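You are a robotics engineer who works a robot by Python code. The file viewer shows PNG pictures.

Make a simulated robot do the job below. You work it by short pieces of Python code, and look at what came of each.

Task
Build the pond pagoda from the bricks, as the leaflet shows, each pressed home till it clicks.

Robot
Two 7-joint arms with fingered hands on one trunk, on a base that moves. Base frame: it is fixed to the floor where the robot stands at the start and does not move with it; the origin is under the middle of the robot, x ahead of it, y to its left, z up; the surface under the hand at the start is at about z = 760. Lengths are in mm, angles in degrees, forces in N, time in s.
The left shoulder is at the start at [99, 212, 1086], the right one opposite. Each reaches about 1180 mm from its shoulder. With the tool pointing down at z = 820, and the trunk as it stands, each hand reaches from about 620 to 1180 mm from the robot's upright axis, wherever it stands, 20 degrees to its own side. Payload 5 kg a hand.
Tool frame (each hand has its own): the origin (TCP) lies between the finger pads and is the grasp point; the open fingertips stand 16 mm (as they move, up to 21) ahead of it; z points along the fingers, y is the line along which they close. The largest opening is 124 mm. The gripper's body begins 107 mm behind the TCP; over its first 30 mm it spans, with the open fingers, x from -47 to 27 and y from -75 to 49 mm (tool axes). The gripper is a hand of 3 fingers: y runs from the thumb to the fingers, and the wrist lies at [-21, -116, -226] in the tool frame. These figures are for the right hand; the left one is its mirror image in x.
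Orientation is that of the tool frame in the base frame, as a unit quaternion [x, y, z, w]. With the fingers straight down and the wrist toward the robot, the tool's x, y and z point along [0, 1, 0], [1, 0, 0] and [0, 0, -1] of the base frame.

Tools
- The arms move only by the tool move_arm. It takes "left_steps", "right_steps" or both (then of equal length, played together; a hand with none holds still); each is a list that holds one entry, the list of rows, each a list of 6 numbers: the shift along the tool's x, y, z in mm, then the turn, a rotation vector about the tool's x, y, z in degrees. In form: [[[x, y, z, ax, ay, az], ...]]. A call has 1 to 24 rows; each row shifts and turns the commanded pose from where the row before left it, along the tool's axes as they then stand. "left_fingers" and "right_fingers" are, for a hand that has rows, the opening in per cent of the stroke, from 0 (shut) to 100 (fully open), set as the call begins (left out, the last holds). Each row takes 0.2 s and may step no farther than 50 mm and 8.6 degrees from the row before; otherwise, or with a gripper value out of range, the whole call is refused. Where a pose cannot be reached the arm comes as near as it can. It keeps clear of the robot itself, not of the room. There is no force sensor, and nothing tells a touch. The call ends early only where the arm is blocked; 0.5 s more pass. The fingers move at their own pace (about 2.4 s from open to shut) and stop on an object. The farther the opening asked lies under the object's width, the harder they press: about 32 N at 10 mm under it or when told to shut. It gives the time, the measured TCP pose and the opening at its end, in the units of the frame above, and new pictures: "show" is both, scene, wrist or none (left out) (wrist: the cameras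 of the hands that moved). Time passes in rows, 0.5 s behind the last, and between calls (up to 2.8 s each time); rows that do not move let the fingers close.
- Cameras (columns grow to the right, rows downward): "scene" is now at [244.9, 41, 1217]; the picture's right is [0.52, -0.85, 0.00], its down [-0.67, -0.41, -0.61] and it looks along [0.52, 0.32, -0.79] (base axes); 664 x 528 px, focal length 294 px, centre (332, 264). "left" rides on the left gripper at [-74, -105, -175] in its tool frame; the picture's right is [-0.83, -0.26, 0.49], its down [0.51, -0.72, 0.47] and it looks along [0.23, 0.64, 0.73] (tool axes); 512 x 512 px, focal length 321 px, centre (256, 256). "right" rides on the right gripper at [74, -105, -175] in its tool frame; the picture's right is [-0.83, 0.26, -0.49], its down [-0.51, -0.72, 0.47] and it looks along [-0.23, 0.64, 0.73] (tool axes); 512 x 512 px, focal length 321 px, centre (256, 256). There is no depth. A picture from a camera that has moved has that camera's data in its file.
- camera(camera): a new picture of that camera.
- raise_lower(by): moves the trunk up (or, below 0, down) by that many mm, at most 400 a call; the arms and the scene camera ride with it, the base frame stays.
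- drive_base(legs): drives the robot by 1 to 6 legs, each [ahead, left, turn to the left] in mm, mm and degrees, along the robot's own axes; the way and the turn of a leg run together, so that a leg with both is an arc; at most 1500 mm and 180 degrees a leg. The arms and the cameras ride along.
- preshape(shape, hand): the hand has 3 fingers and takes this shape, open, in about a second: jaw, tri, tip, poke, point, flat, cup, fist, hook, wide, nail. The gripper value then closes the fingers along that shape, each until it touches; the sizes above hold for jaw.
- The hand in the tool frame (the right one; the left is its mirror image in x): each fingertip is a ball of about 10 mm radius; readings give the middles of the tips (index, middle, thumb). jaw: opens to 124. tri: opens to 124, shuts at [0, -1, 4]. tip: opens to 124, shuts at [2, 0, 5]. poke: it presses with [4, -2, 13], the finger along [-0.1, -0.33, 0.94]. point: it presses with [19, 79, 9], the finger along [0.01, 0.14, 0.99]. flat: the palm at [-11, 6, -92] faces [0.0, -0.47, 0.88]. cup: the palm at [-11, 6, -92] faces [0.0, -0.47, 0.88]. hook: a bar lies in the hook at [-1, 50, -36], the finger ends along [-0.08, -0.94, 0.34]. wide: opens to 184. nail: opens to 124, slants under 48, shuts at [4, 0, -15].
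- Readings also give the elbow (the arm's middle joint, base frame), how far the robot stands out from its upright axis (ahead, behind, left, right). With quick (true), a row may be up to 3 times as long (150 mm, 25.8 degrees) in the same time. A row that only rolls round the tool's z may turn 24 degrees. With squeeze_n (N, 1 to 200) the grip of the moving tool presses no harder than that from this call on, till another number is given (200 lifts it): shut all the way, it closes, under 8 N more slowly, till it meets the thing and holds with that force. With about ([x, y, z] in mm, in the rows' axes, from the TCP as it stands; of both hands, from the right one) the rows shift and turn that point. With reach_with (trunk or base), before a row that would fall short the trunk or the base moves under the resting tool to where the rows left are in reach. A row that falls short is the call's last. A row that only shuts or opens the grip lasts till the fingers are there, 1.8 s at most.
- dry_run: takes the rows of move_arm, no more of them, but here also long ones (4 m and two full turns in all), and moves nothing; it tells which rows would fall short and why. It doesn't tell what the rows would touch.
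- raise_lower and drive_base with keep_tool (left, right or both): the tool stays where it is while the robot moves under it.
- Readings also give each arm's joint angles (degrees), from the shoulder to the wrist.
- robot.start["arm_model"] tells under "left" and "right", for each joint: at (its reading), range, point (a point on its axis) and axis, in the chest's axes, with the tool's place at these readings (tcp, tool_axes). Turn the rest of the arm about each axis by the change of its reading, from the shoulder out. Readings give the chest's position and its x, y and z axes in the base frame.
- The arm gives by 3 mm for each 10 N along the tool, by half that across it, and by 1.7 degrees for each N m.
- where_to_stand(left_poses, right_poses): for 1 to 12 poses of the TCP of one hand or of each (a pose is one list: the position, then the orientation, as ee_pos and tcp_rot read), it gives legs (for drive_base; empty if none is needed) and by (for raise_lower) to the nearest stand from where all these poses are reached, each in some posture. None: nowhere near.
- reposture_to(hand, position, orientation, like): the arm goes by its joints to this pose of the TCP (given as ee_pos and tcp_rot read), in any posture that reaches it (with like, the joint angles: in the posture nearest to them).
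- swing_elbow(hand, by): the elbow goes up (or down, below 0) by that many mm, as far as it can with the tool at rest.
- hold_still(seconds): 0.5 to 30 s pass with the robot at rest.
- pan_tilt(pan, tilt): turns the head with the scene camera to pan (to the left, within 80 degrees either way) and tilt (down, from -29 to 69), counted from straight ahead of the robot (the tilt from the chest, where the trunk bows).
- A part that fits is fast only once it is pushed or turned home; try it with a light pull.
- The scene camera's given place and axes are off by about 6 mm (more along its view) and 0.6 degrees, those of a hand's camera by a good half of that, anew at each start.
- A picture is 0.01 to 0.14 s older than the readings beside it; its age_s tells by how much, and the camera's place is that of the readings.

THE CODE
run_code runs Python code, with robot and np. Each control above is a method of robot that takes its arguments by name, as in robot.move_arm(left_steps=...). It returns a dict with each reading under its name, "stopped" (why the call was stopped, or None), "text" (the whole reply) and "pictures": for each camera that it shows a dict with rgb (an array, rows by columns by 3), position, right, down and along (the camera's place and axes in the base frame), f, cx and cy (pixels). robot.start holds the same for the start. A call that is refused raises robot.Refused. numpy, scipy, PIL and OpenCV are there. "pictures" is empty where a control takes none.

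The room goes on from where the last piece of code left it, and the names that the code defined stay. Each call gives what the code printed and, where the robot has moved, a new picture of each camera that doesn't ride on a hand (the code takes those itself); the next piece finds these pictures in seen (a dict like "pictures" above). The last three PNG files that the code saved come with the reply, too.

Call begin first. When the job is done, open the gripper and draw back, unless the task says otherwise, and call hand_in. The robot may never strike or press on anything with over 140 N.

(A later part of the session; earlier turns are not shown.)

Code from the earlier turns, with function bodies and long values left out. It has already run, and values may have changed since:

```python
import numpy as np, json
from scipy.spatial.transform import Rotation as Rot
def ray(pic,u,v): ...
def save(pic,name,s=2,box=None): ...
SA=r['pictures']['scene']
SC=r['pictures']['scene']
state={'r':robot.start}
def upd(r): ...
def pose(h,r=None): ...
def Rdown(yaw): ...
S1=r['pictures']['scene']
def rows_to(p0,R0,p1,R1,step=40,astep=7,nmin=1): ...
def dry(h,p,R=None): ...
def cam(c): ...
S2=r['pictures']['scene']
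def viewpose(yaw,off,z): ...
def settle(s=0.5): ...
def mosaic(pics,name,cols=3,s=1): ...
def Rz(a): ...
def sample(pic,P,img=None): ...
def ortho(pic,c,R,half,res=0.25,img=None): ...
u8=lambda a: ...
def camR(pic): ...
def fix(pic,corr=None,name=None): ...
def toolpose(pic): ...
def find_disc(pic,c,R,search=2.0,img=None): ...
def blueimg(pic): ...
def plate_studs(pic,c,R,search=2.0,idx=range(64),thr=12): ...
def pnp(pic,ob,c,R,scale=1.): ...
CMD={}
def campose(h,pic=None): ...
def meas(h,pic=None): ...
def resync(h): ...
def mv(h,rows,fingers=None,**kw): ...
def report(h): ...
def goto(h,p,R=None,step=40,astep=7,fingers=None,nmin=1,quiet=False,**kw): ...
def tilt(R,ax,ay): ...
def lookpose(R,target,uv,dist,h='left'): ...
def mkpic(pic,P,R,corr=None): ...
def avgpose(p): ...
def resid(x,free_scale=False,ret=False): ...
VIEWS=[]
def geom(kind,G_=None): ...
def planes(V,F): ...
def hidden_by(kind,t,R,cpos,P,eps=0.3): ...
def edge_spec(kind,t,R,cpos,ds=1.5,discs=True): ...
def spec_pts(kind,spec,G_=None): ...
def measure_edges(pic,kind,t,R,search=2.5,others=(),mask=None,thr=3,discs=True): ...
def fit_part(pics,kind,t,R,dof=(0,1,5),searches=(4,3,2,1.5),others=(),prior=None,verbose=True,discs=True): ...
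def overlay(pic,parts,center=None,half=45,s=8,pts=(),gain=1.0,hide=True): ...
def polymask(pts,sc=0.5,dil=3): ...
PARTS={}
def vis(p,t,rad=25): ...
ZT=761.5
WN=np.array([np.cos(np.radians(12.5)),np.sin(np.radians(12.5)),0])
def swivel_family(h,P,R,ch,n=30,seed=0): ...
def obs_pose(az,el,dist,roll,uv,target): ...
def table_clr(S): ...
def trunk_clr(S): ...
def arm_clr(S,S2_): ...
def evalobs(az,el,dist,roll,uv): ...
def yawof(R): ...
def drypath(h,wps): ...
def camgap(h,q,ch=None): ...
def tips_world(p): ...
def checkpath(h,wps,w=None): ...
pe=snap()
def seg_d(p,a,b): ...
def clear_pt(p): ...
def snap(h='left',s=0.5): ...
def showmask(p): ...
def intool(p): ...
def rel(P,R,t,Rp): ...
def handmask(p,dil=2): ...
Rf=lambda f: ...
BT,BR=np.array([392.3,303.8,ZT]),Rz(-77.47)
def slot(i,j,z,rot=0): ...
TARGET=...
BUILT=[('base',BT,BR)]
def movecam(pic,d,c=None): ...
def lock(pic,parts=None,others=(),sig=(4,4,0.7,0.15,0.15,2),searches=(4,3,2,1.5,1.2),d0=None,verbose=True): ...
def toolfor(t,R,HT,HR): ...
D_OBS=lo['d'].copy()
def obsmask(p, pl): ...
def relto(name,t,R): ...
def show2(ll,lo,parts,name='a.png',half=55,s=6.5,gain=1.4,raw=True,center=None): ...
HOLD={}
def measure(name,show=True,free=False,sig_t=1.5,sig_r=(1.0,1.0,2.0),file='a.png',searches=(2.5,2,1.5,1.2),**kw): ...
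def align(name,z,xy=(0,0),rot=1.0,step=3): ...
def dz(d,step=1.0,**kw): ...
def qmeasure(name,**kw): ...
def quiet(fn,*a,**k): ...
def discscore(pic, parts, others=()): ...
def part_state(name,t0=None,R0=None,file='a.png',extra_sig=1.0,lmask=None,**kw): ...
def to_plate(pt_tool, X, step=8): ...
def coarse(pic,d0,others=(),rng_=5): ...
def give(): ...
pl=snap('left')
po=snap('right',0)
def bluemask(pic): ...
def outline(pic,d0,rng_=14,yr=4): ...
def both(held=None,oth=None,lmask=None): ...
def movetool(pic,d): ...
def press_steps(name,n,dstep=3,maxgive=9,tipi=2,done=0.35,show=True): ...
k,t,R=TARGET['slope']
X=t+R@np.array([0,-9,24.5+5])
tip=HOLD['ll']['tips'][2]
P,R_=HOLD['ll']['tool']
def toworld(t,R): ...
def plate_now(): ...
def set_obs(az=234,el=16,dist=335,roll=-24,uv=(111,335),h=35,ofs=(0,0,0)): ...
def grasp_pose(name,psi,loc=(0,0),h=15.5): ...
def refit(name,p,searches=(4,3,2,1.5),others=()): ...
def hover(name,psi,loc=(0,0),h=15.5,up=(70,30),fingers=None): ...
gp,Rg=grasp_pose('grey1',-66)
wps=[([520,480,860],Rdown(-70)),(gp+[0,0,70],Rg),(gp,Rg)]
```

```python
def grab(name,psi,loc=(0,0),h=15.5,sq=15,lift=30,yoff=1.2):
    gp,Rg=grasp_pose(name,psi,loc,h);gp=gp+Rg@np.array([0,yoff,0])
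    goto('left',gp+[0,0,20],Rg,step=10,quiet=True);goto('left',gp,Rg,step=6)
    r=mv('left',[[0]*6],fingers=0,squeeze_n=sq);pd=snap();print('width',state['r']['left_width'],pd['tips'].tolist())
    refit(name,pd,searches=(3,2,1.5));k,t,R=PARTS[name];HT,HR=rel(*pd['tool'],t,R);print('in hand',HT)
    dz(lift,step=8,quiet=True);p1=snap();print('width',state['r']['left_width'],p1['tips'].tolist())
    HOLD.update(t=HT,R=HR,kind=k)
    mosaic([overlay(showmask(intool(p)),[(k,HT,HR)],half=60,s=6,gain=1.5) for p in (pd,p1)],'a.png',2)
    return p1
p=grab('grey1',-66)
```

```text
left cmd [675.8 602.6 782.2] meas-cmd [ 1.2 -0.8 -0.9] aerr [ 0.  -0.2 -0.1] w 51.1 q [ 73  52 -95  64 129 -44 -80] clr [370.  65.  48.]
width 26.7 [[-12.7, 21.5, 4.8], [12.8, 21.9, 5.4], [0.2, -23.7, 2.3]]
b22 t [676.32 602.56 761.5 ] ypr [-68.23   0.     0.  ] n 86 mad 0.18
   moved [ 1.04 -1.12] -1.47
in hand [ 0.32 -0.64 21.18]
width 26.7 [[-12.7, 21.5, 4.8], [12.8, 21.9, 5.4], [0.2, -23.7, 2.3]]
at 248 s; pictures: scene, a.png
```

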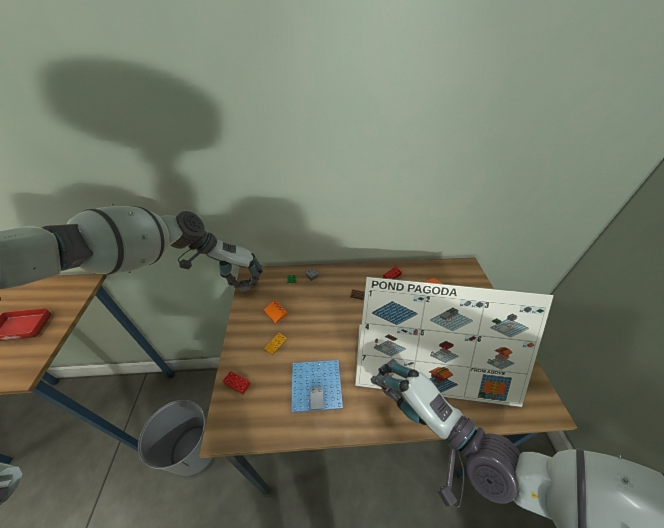

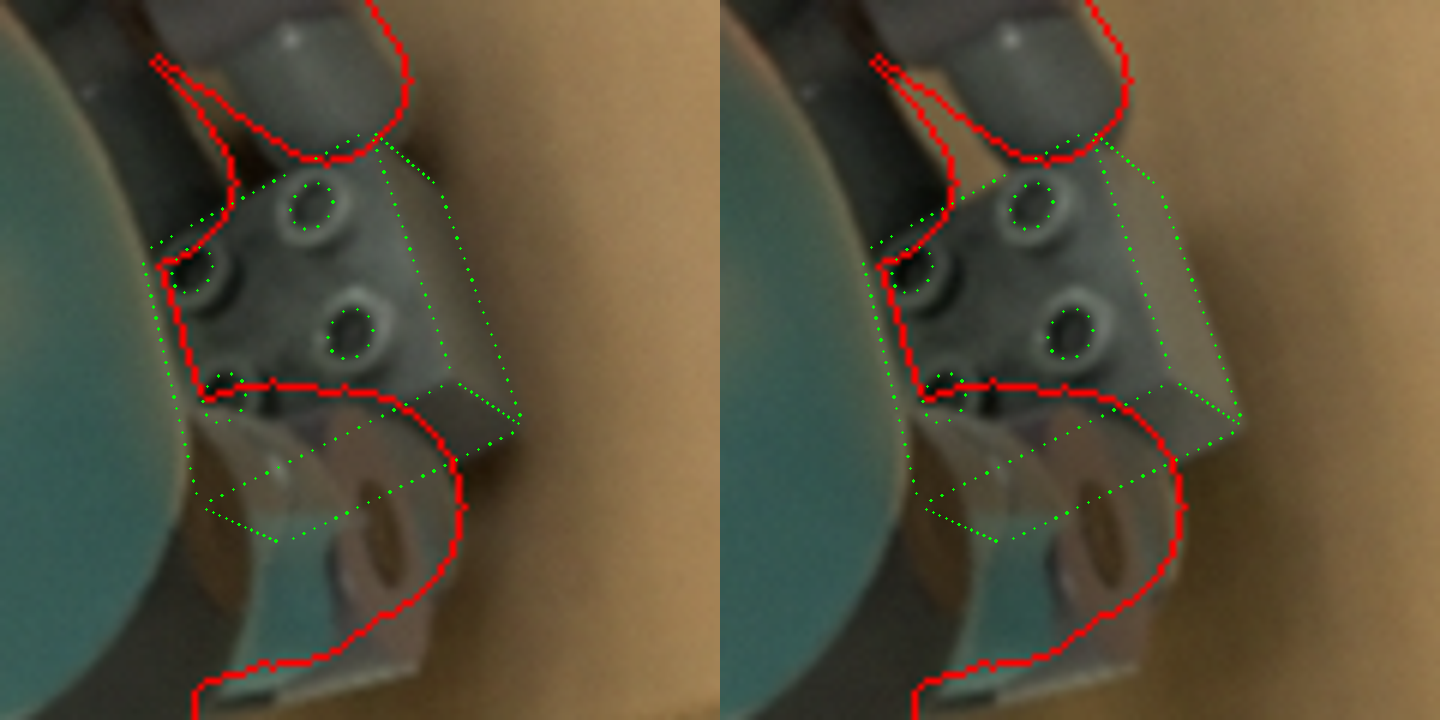

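```python
def approach_pose(name,psi,z,xy=(0,0)):
    k,t,R=TARGET[name];tw,Rw=toworld(t+BR@np.array([xy[0],xy[1],z]),R)
    sy={'b22':(0,90,180,270),'p22':(0,90,180,270),'b24':(0,180),'p24':(0,180),'s23':(0,),'s34':(0,),'r11':range(0,360,1)}[k]
    err=lambda a:abs((yawof(Rw@(HOLD['R']@Rz(a)).T)-90-psi+180)%360-180)
    a=min(sy,key=err);HOLD['R']=HOLD['R']@Rz(a)
    return toolfor(tw,Rw,HOLD['t'],HOLD['R'])
P,Rt=approach_pose('greyA',-77.5,27,(0,1));print(P,yawof(Rt)-90)
wps=[([600,520,850],Rdown(-70)),(P+[20,20,35],Rt),(P,Rt)];checkpath('left',wps)
for w in wps: goto('left',*w,step=25,astep=5)
qmeasure('greyA');
```

```text
[406.13 308.6  816.08] -75.67139746898278
[600. 520. 850.] ok True q [  82.   60. -104.   90.  118.  -37.  -62.] clr [250.  76.  83.] elbow [ 237.  819. 1287.] camgap (34, 103)
[426. 329. 851.] ok True q [  87.   56. -116.  120.   69.  -26.   -9.] clr [ 60. 175. 116.] elbow [ 265.  801. 1293.] camgap (0, 999)
[406. 309. 816.] ok True q [  81.   54. -115.  119.   59.  -26.   -1.] clr [ 45. 348.  82.] elbow [ 269.  789. 1261.] camgap (0, 999)
left cmd [600. 520. 850.] meas-cmd [ 0.7 -1.4  0.2] aerr [ 0.2 -0.2 -0.3] w 26.7 q [  82   60 -103   90  117  -37  -62] clr [250. 149. 117.]
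left cmd [426.1 328.6 851.1] meas-cmd [-1.6 -0.7  1.2] aerr [-0.3 -0.2 -0.2] w 27.7 q [  86   57 -116  120   70  -26   -9] clr [ 61. 347. 116.]
left cmd [406.1 308.6 816.1] meas-cmd [-1.4 -0.6  0.5] aerr [-0.3 -0.2 -0.2] w 27.7 q [  80   54 -114  119   60  -26   -2] clr [ 45. 363.  81.]
  pred [-0.5   0.25 27.19] [ 0.05 -0.02  0.02]  FIT [-1.08  0.01 27.68] [-0.68  0.37  0.96] w 27.7 tipz [5.  4.5 3.3] | plate [-13.3   -0.37  -0.42]
at 254 s; pictures: scene, a.png
```

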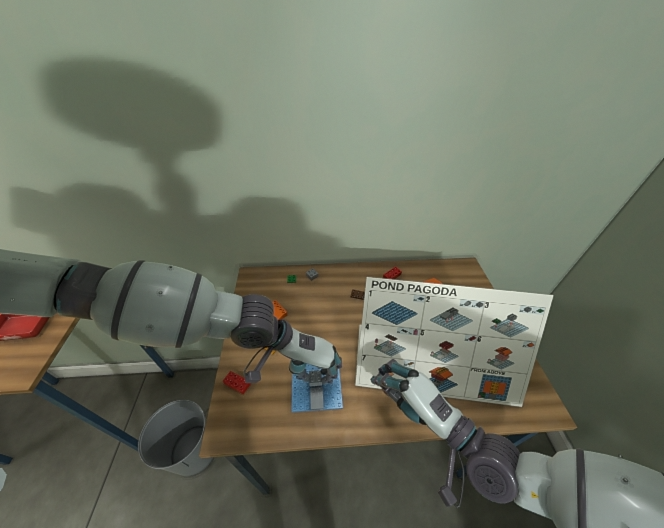

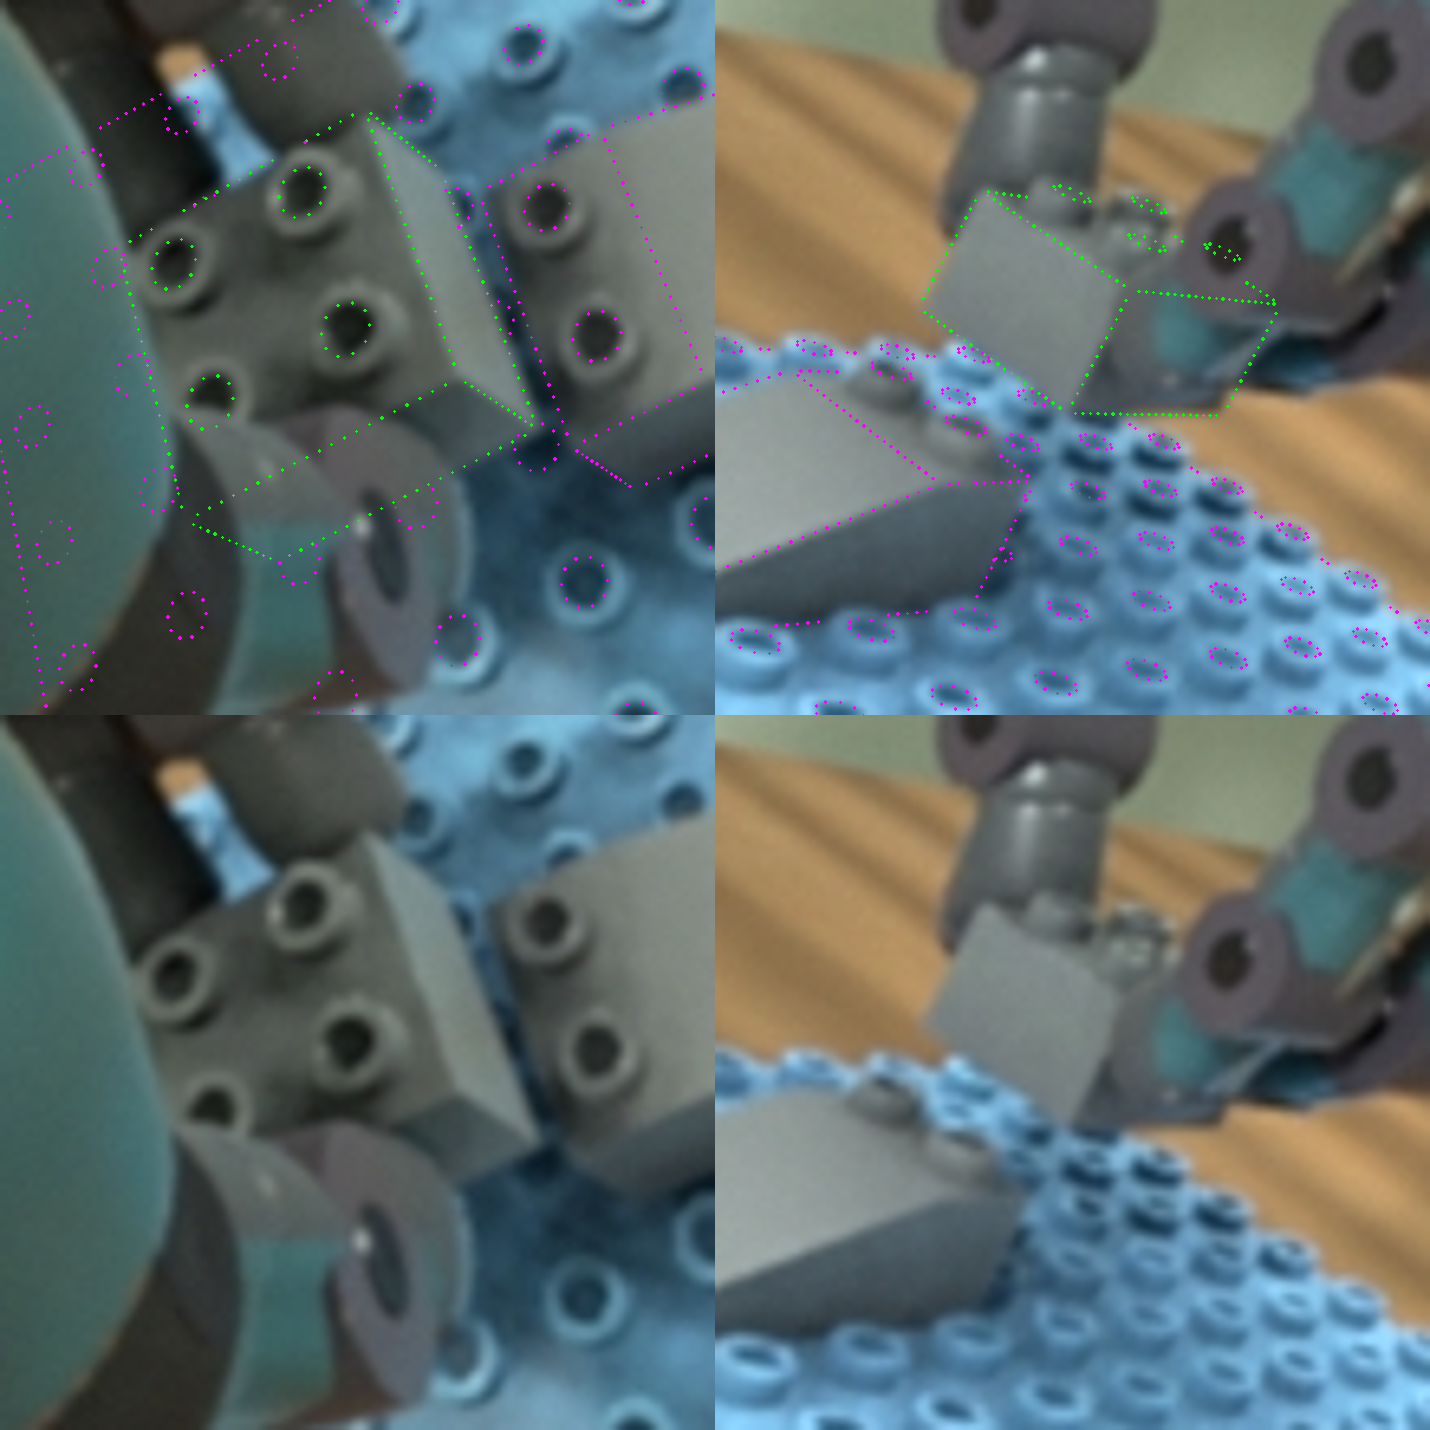

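```python
align('greyA',22,xy=(0,1.2),rot=0.8);qmeasure('greyA',show=False)
align('greyA',10,xy=(0,1.0),rot=0.5);qmeasure('greyA',show=False)
align('greyA',5,xy=(0,0.4),rot=0.5);qmeasure('greyA');
```

```text
left cmd [407.3 307.9 810.4] meas-cmd [-1.6  0.2 -0.1] aerr [ 0.   0.1 -0. ] w 27.7 q [  79   54 -114  118   60  -25   -3] clr [ 43. 362.  75.]
  pred [ 0.09  1.27 22.1 ] [-0.15  0.12  0.17]  FIT [-0.11  1.15 22.21] [-0.45  0.33  0.38] w 27.7 tipz [5.  4.5 3.3] | plate [-13.39  -0.38  -0.41]
left cmd [407.1 307.8 798.2] meas-cmd [ 0.2 -0.9  0.3] aerr [ 0.1 -0.2 -0.4] w 27.7 q [  78   54 -114  117   58  -24   -3] clr [ 39. 363.  62.]
  pred [0.05 1.42 9.47] [-0.08  0.26 -0.15]  FIT [0.08 1.43 9.51] [ 0.38  0.34 -0.31] w 27.7 tipz [5.  4.5 3.3] | plate [-13.39  -0.33  -0.38]
left cmd [406.1 307.7 793.7] meas-cmd [-0.6 -1.3 -1.4] aerr [0.3 0.2 0. ] w 27.7 q [  78   53 -114  116   59  -24   -3] clr [ 37. 362.  59.]
  pred [0.15 0.62 4.94] [0.01 0.29 0.21]  FIT [0.17 0.5  5.01] [0.69 0.18 0.19] w 27.7 tipz [5.1 4.5 3.3] | plate [-13.35  -0.29  -0.4 ]
at 258 s; pictures: scene, a.png
```

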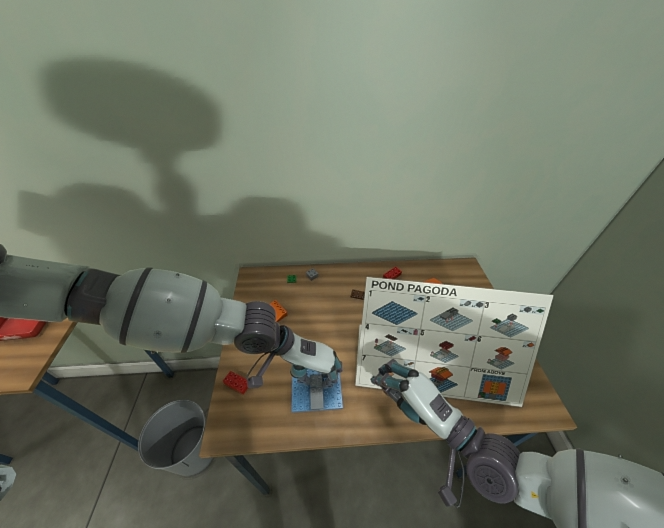

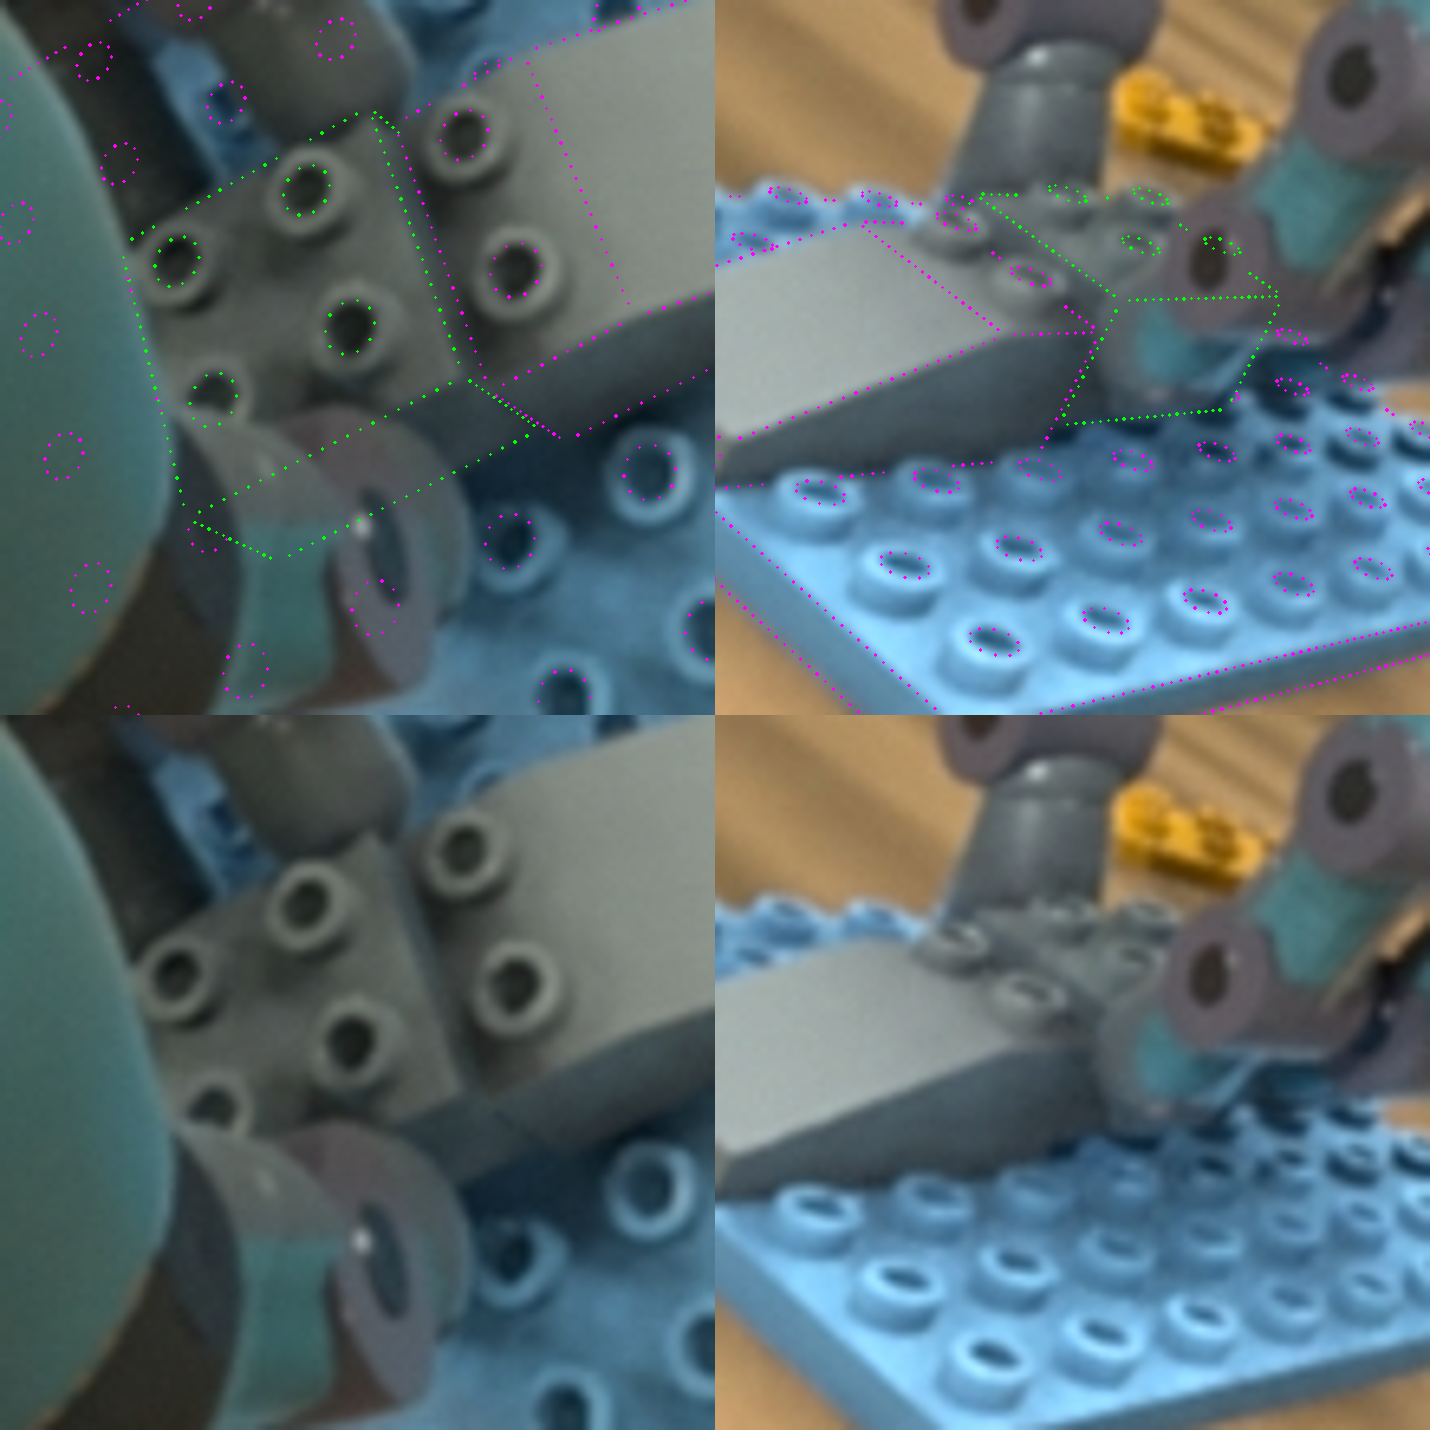

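```python
def avgpose(p):
    h=p['name'];P1,R1=campose(h,p);P2,R2_=pose(h,p['r'])
    Ps=[P1,P2];Rs=[R1,R2_]
    if 'cmd' in p and not state.get('loaded'): Ps+= [p['cmd'][0]]*2;Rs+=[p['cmd'][1]]*2
    return np.mean(Ps,0),Rot.from_matrix(np.array(Rs)).mean().as_matrix()
def push_in(name,n,dstep=2.5,maxgive=8,sq=25,zdone=0.4):
    state['loaded']=True
    for k in range(n):
        dz(-dstep,step=1.25,quiet=True,squeeze_n=sq,fingers=0);t1,R1=qmeasure(name);g_=give();print('   give',round(g_,1))
        if g_>maxgive or relto(name,t1,R1)[0][2]<zdone: break
    state['loaded']=False
align('greyA',3.5,xy=(0,0.1),rot=0.3)
push_in('greyA',5)
```

```text
left cmd [405.7 307.8 792.2] meas-cmd [ 0.4 -1.1 -0.7] aerr [ 0.4 -0.1 -0. ] w 27.7 q [  79   53 -115  117   58  -24   -2] clr [ 37. 363.  58.]
  pred [0.05 0.04 2.63] [0.65 0.25 0.25]  FIT [-0.01  0.3   3.04] [0.68 0.43 0.07] w 26.4 tipz [5.1 4.1 3. ] | plate [-13.71  -1.19  -0.35]
   give 1.2
  pred [0.15 0.31 2.32] [0.73 0.45 0.08]  FIT [0.03 0.24 2.61] [ 0.59  0.66 -0.07] w 26.4 tipz [4.7 4.1 3. ] | plate [-13.71  -1.21  -0.37]
   give 3.1
  pred [-0.01  0.31  0.83] [ 0.63  0.68 -0.04]  FIT [-0.    0.36  0.8 ] [ 0.46  0.8  -0.13] w 26.5 tipz [4.7 4.1 3. ] | plate [-13.6   -1.09  -0.37]
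   give 3.9
  pred [ 0.04  0.43 -0.28] [ 0.43  0.71 -0.16]  FIT [-0.13  0.3   0.05] [ 0.27  0.61 -0.01] w 26.5 tipz [4.7 4.1 3. ] | plate [-13.01  -0.96  -0.42]
   give 5.2
at 263 s; pictures: scene, a.png
```

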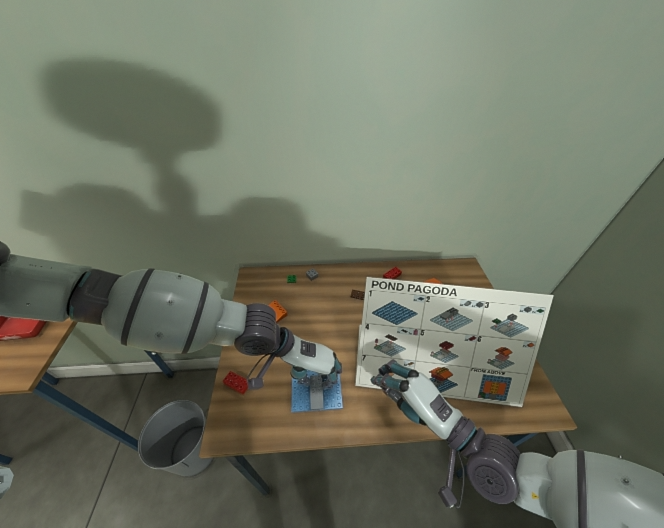

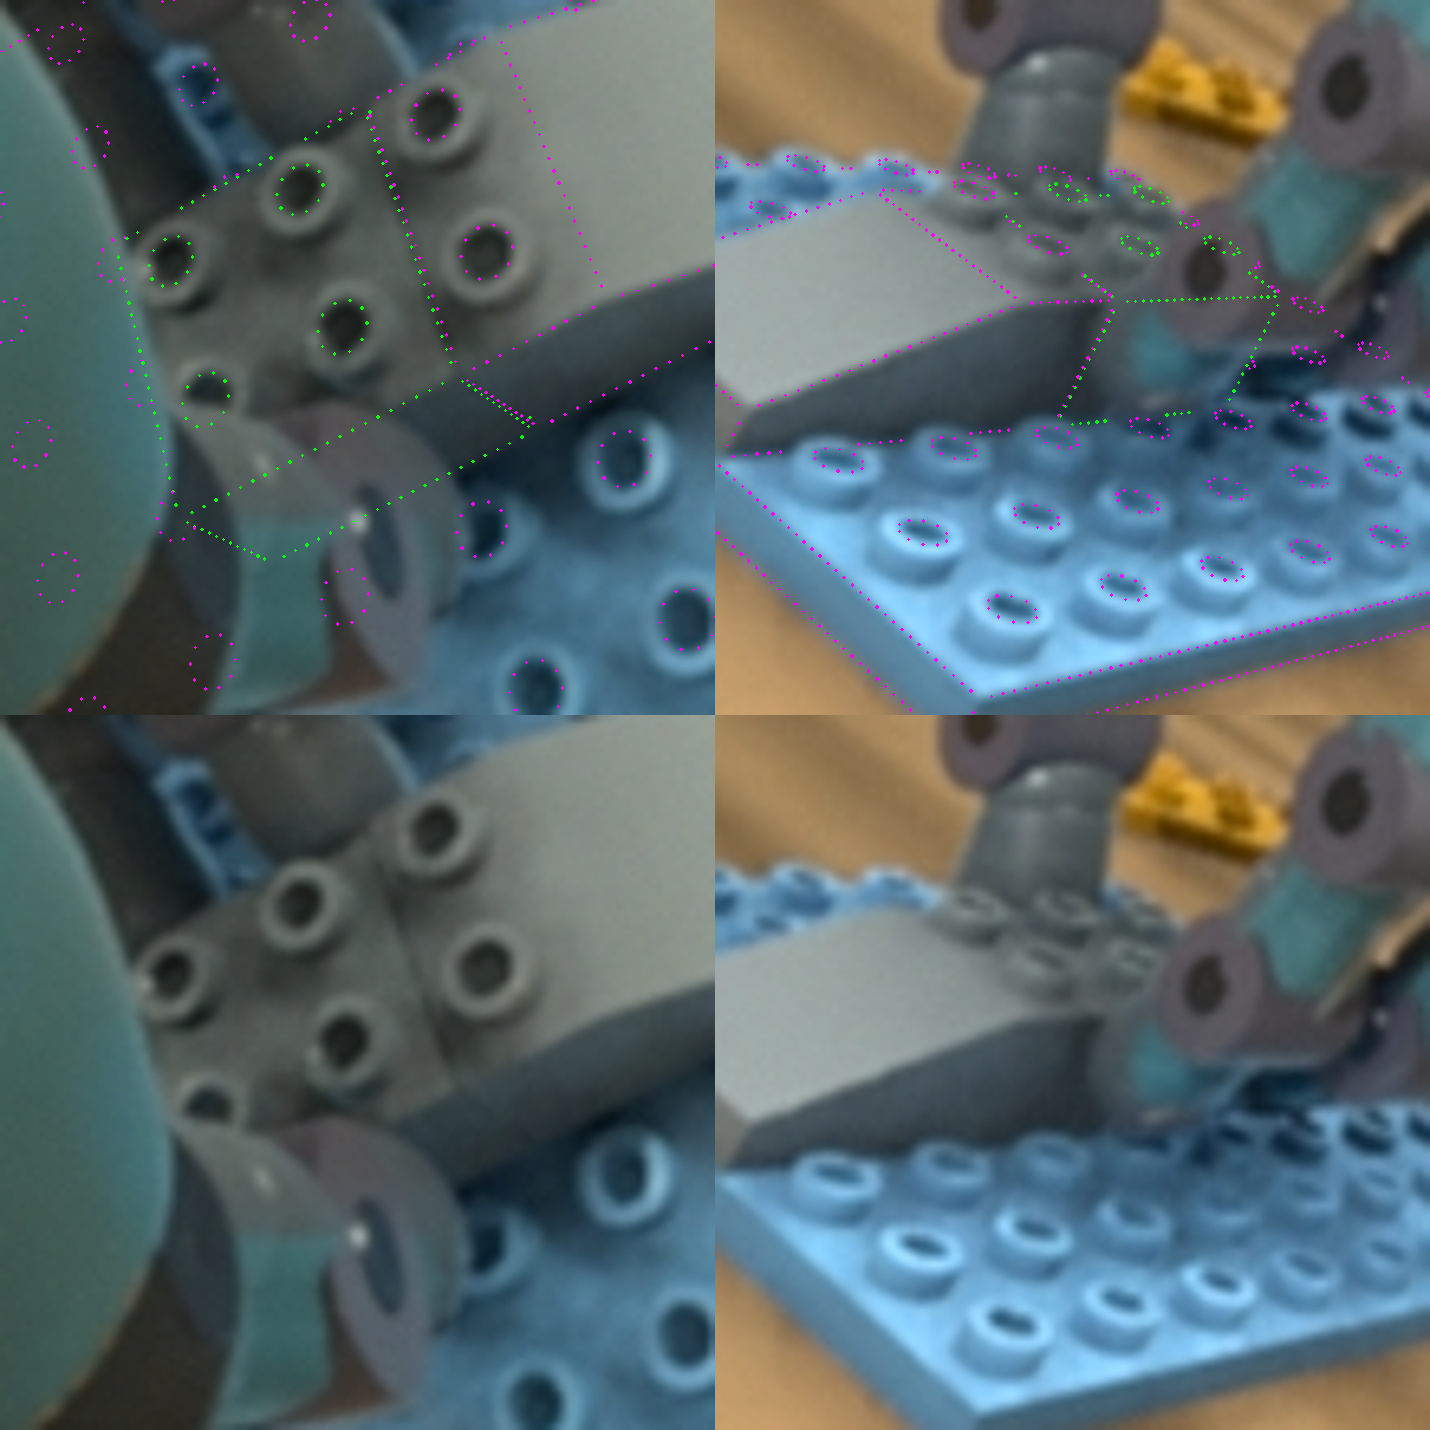

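```python
def release(pc=38,up=None,lift=32):
    dz(give()+0.3 if up is None else up,step=2,quiet=True)
    mv('left',[[0]*6],fingers=pc);dz(lift,step=8,quiet=True)
def thumb_over(name,X,pc=None):
    # X: wanted ball centre at first touch, in the nominal plate frame; stops 4 mm above
    if pc is not None: mv('left',[[0]*6],fingers=pc)
    part_state(name,HOLD['wt'],HOLD['wR'],file=None)
    Pl,Rl=HOLD['ll']['tool'];tip=HOLD['ll']['tips'][2];zc=(Pl+Rl@tip)[2]
    to_plate(tip,np.r_[X[:2],max(zc,X[2]+4)],step=12)
    if zc>X[2]+4: dz(X[2]+4-zc,step=6,quiet=True)
    part_state(name,HOLD['wt'],HOLD['wR'],file='b.png');P,R_=HOLD['ll']['tool'];e=P+R_@HOLD['ll']['tips'][2]-X;print('thumb off',BR.T@e)
    if np.linalg.norm(e[:2])>1.0: to_plate(HOLD['ll']['tips'][2],X+[0,0,4])
def press_steps(name,steps,maxgive=9.5,tipi=2):
    z0=CMD['left'][0][2];tip0=HOLD['ll']['tips'][tipi].copy();d0=HOLD['lo']['d'].copy();state['loaded']=True
    for d in steps:
        dz(-d,step=1.5,quiet=True);t1,R1=part_state(name,HOLD['wt'],HOLD['wR'],file='b.png');g_=give()
        dt=HOLD['ll']['tips'][tipi]-tip0;dp=HOLD['lo']['d'][:2]-d0[:2]
        print('   down',round(z0-CMD['left'][0][2],1),'give',round(g_,1),'tip shift',dt,'plate shift',dp)
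        if g_>maxgive or np.linalg.norm(dt)>5 or np.linalg.norm(dp)>3: break
    state['loaded']=False
    dz(z0-CMD['left'][0][2]+2,step=3,quiet=True)
release()
k,t,R=TARGET['greyA']
mv('left',[[0]*6],fingers=26)
checkpath('left',[(CMD['left'][0]+CMD['left'][1]@[0,26,0],CMD['left'][1]),(CMD['left'][0]+CMD['left'][1]@[0,26,18],CMD['left'][1])])
```

```text
[412. 283. 820.] ok True q [  80.   52. -113.  118.   58.  -27.    0.] clr [ 29. 359.  86.] elbow [ 282.  774. 1253.] camgap (0, 999)
[412. 282. 802.] ok True q [  78.   51. -113.  117.   57.  -25.    0.] clr [ 21. 359.  69.] elbow [ 284.  770. 1243.] camgap (0, 999)
at 268 s; pictures: scene
```

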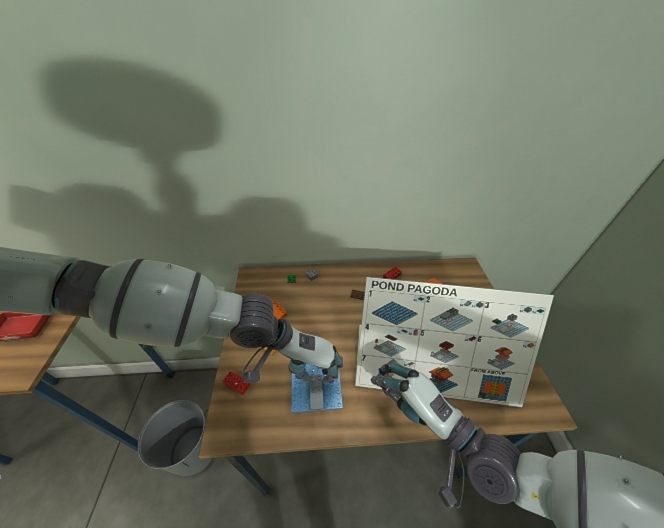

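```python
thumb_over('greyA',t+[0,0,31.1])
press_steps('greyA',[7,3,3],maxgive=8)
dz(30,step=10,quiet=True);goto('left',CMD['left'][0]+[40,50,0],step=20)
part_state('greyA');
```

```text
greyA rel [-0.2  -0.09  0.  ] [-0.27  0.68 -0.03] gaps {'+16,-16': -0.1, '+16,+16': -0.3, '-16,-16': 0.3, '-16,+16': 0.1} | dl [-13.79  -5.2   -0.2   -0.61] do [-13.31  -1.27  -0.74]
left cmd [411.6 282.5 819.9] meas-cmd [ 0.2 -1.5  0.5] aerr [ 0.4  0.  -0. ] w 31.2 q [  79   52 -112  119   58  -27    1] clr [ 29. 360.  87.]
greyA rel [-0.07 -0.13 -0.03] [-0.15  0.55 -0.15] gaps {'+16,-16': -0.1, '+16,+16': -0.2, '-16,-16': 0.2, '-16,+16': 0.1} | dl [-13.25  -5.02  -0.36  -0.61] do [-13.36  -1.32  -0.72]
thumb off [ 0.37 -0.43  4.25]
greyA rel [-0.08 -0.17 -0.01] [-0.42  0.71 -0.23] gaps {'+16,-16': -0.1, '+16,+16': -0.3, '-16,-16': 0.3, '-16,+16': 0.1} | dl [-11.91  -6.89  -0.37  -0.65] do [-11.39  -2.86  -0.7 ]
   down 7.0 give 3.5 tip shift [-0.2  1.4  0.8] plate shift [ 1.97 -1.54]
greyA rel [-0.05 -0.16 -0.03] [-0.21  0.64 -0.23] gaps {'+16,-16': -0.2, '+16,+16': -0.3, '-16,-16': 0.2, '-16,+16': 0.1} | dl [-11.53  -7.16   0.16  -0.58] do [-11.78  -3.71  -0.87]
   down 10.0 give 5.5 tip shift [-0.7 -0.6 -0.5] plate shift [ 1.58 -2.39]
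greyA rel [-0.1  -0.2   0.08] [-0.28  0.66 -0.21] gaps {'+16,-16': -0.0, '+16,+16': -0.2, '-16,-16': 0.3, '-16,+16': 0.2} | dl [-11.8   -7.12   0.15  -0.64] do [-11.9   -3.63  -0.73]
   down 13.0 give 8.8 tip shift [-0.6 -0.8  1.2] plate shift [ 1.46 -2.31]
left cmd [451.6 332.5 838.9] meas-cmd [ 1.1  1.2 -0.9] aerr [ 0.1 -0.1 -0. ] w 30.4 q [  88   54 -118  115   77  -23  -17] clr [ 49. 324. 105.]
greyA rel [-0.18 -0.15  0.01] [-0.45  0.54 -0.06] gaps {'+16,-16': -0.0, '+16,+16': -0.3, '-16,-16': 0.3, '-16,+16': 0.0} | dl [-11.15  -6.56  -0.31  -0.61] do [-12.22  -2.26  -0.75]
at 280 s; pictures: scene, b.png, a.png
```

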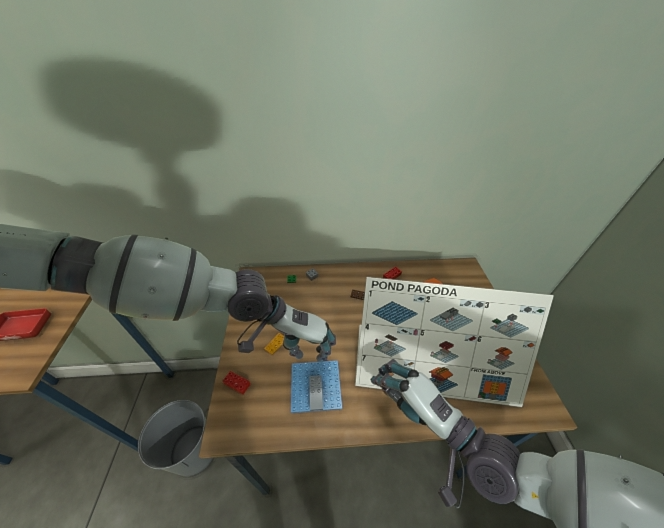

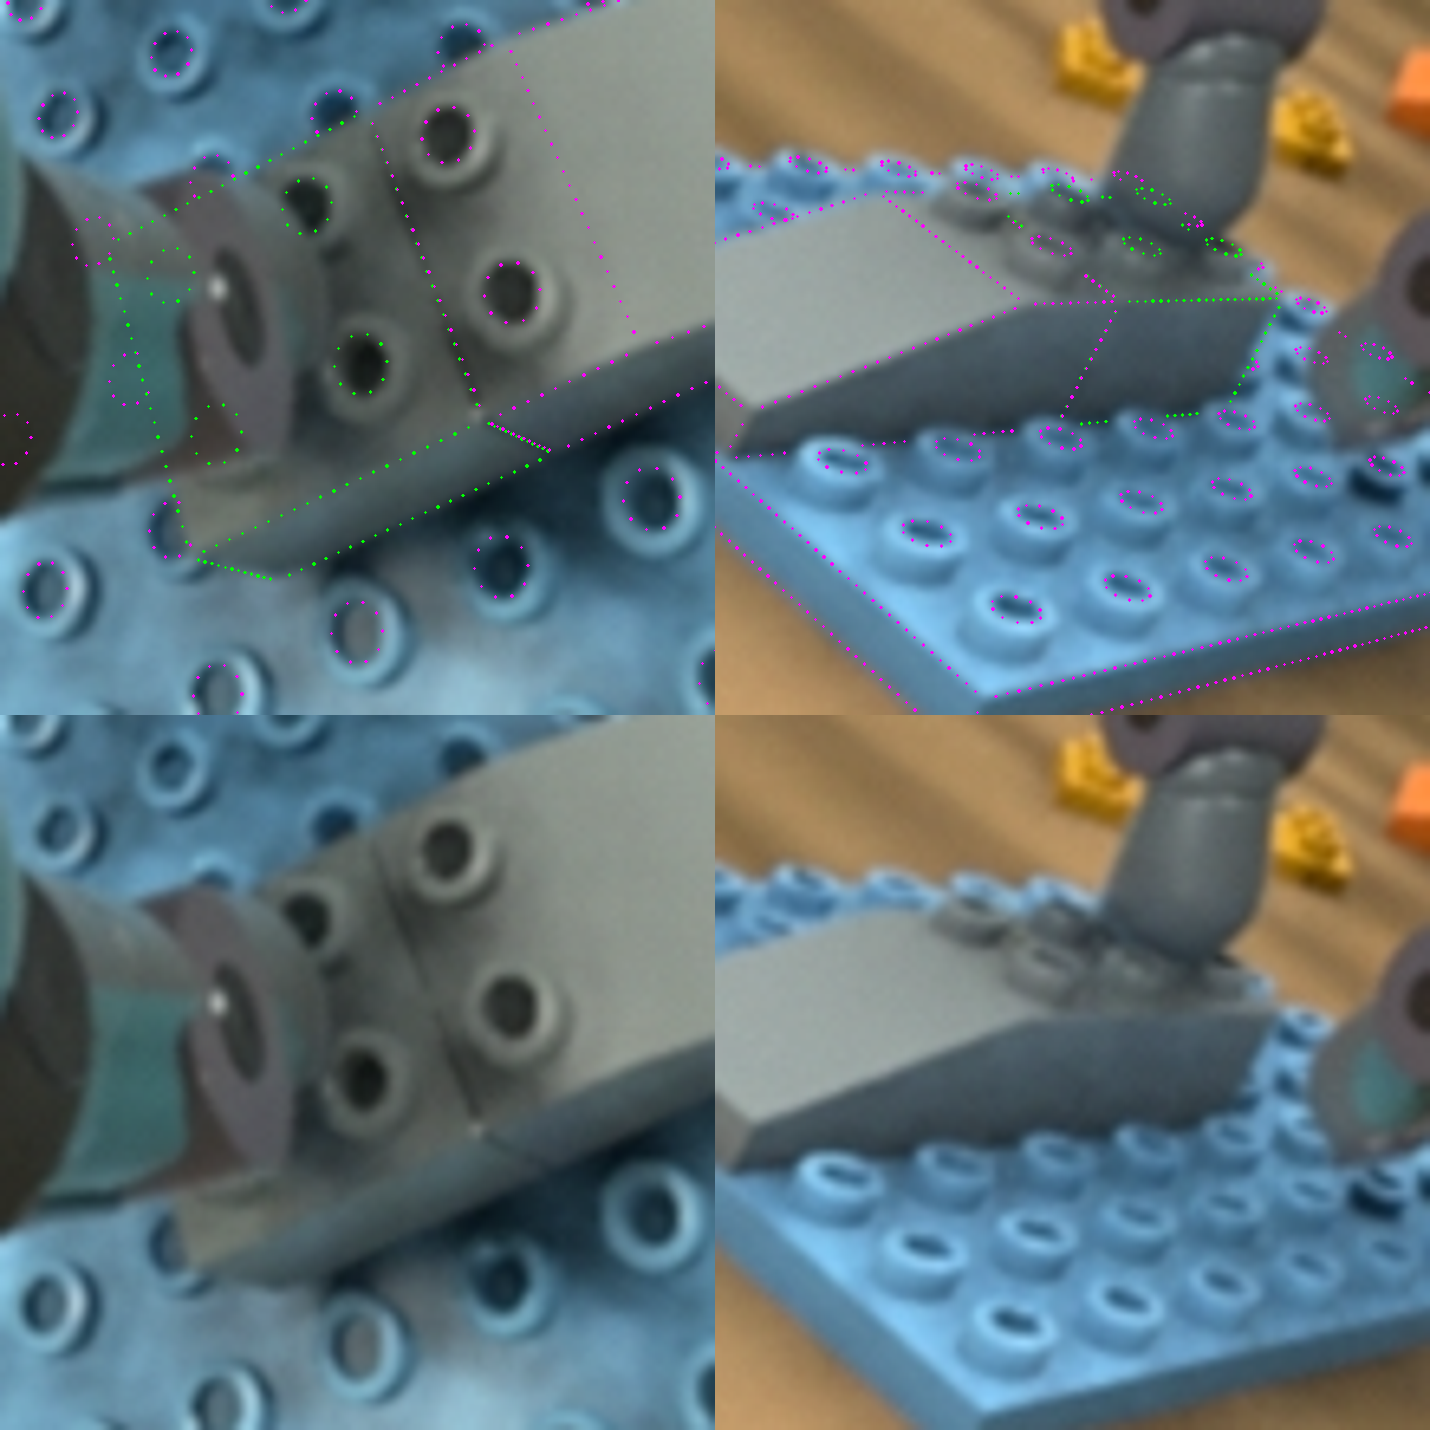

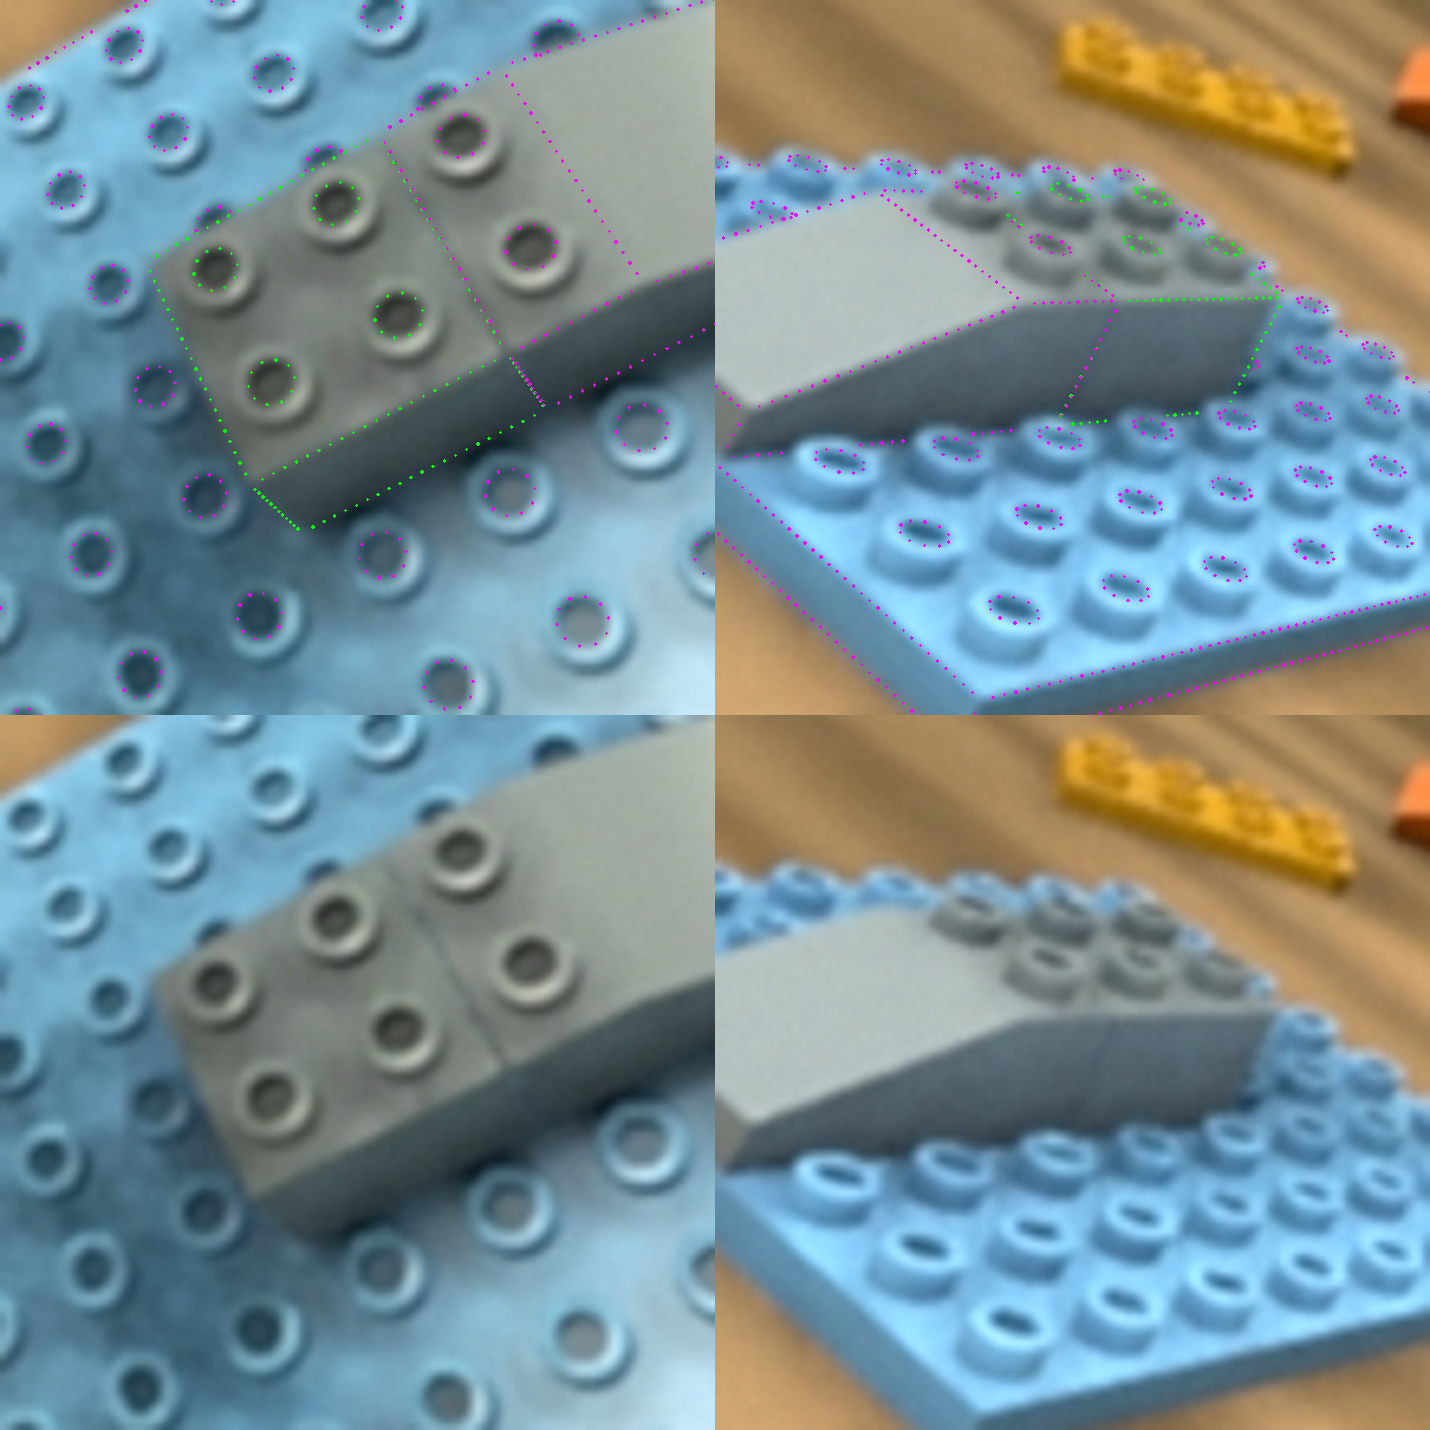

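```python
BUILT.append(TARGET['greyA'])
Pl,Rl=pl['tool'];pq=movecam(po,D_OBS)
def onplane_tool(pic,u,v,x):
    o,d=ray(pic,u,v);o=Rl.T@(o-Pl);d=Rl.T@d;return o+d*(x-o[0])/d[0]
for n,(u,v,x) in dict(iPIP=(1057,390,-24),mPIP=(1100,412,1),iMCP=(1080,305,-18),mMCP=(1112,320,10),iDIP=(1035,432,-23),mback=(1120,412,13)).items(): print(n,onplane_tool(pq,(u-768)/1.5,v/1.5,x))
# room corner from calibrated left views
def vline(obs):
    A=[];b=[]
    for pic,u,v in obs:
        o,d=ray(pic,u,v);n=np.array([-d[1],d[0]]);n/=np.linalg.norm(n);A.append(n);b.append(n@o[:2])
    x=np.linalg.lstsq(np.array(A),np.array(b),rcond=None)[0];return x,np.array(A)@x-b
x,e=vline([(pe,2,72),(pe,115,165),(VIEWS[6],2,20),(VIEWS[6],61,77),(SA,990/2,315/2),(SC,163/1.5,188/1.5),(SC,283/1.5,374/1.5),(S1,1300/2,545/2),(S1,1090/2,678/2),(S2,1255/2,35/2),(S2,1020/2,365/2)]);print(x,x@WN[:2],e)
save(pe,'a.png',4,(0,40,256,296))
save(po,'b.png',5,(100,140,290,330))
```

```text
iPIP [-24.    51.3  -41.84]
mPIP [  1.    70.9  -40.94]
iMCP [-18.    33.77 -97.62]
mMCP [  10.     42.66 -101.65]
iDIP [-23.    49.83 -13.23]
mback [ 13.    77.67 -46.52]
[1061.21 -591.02] 908.1341036685573 [ -4.38  -2.6    8.09   6.34  -1.19   5.74   4.06  -2.51   3.14  -1.64 -15.05]
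at 280 s; pictures: a.png, b.png
```

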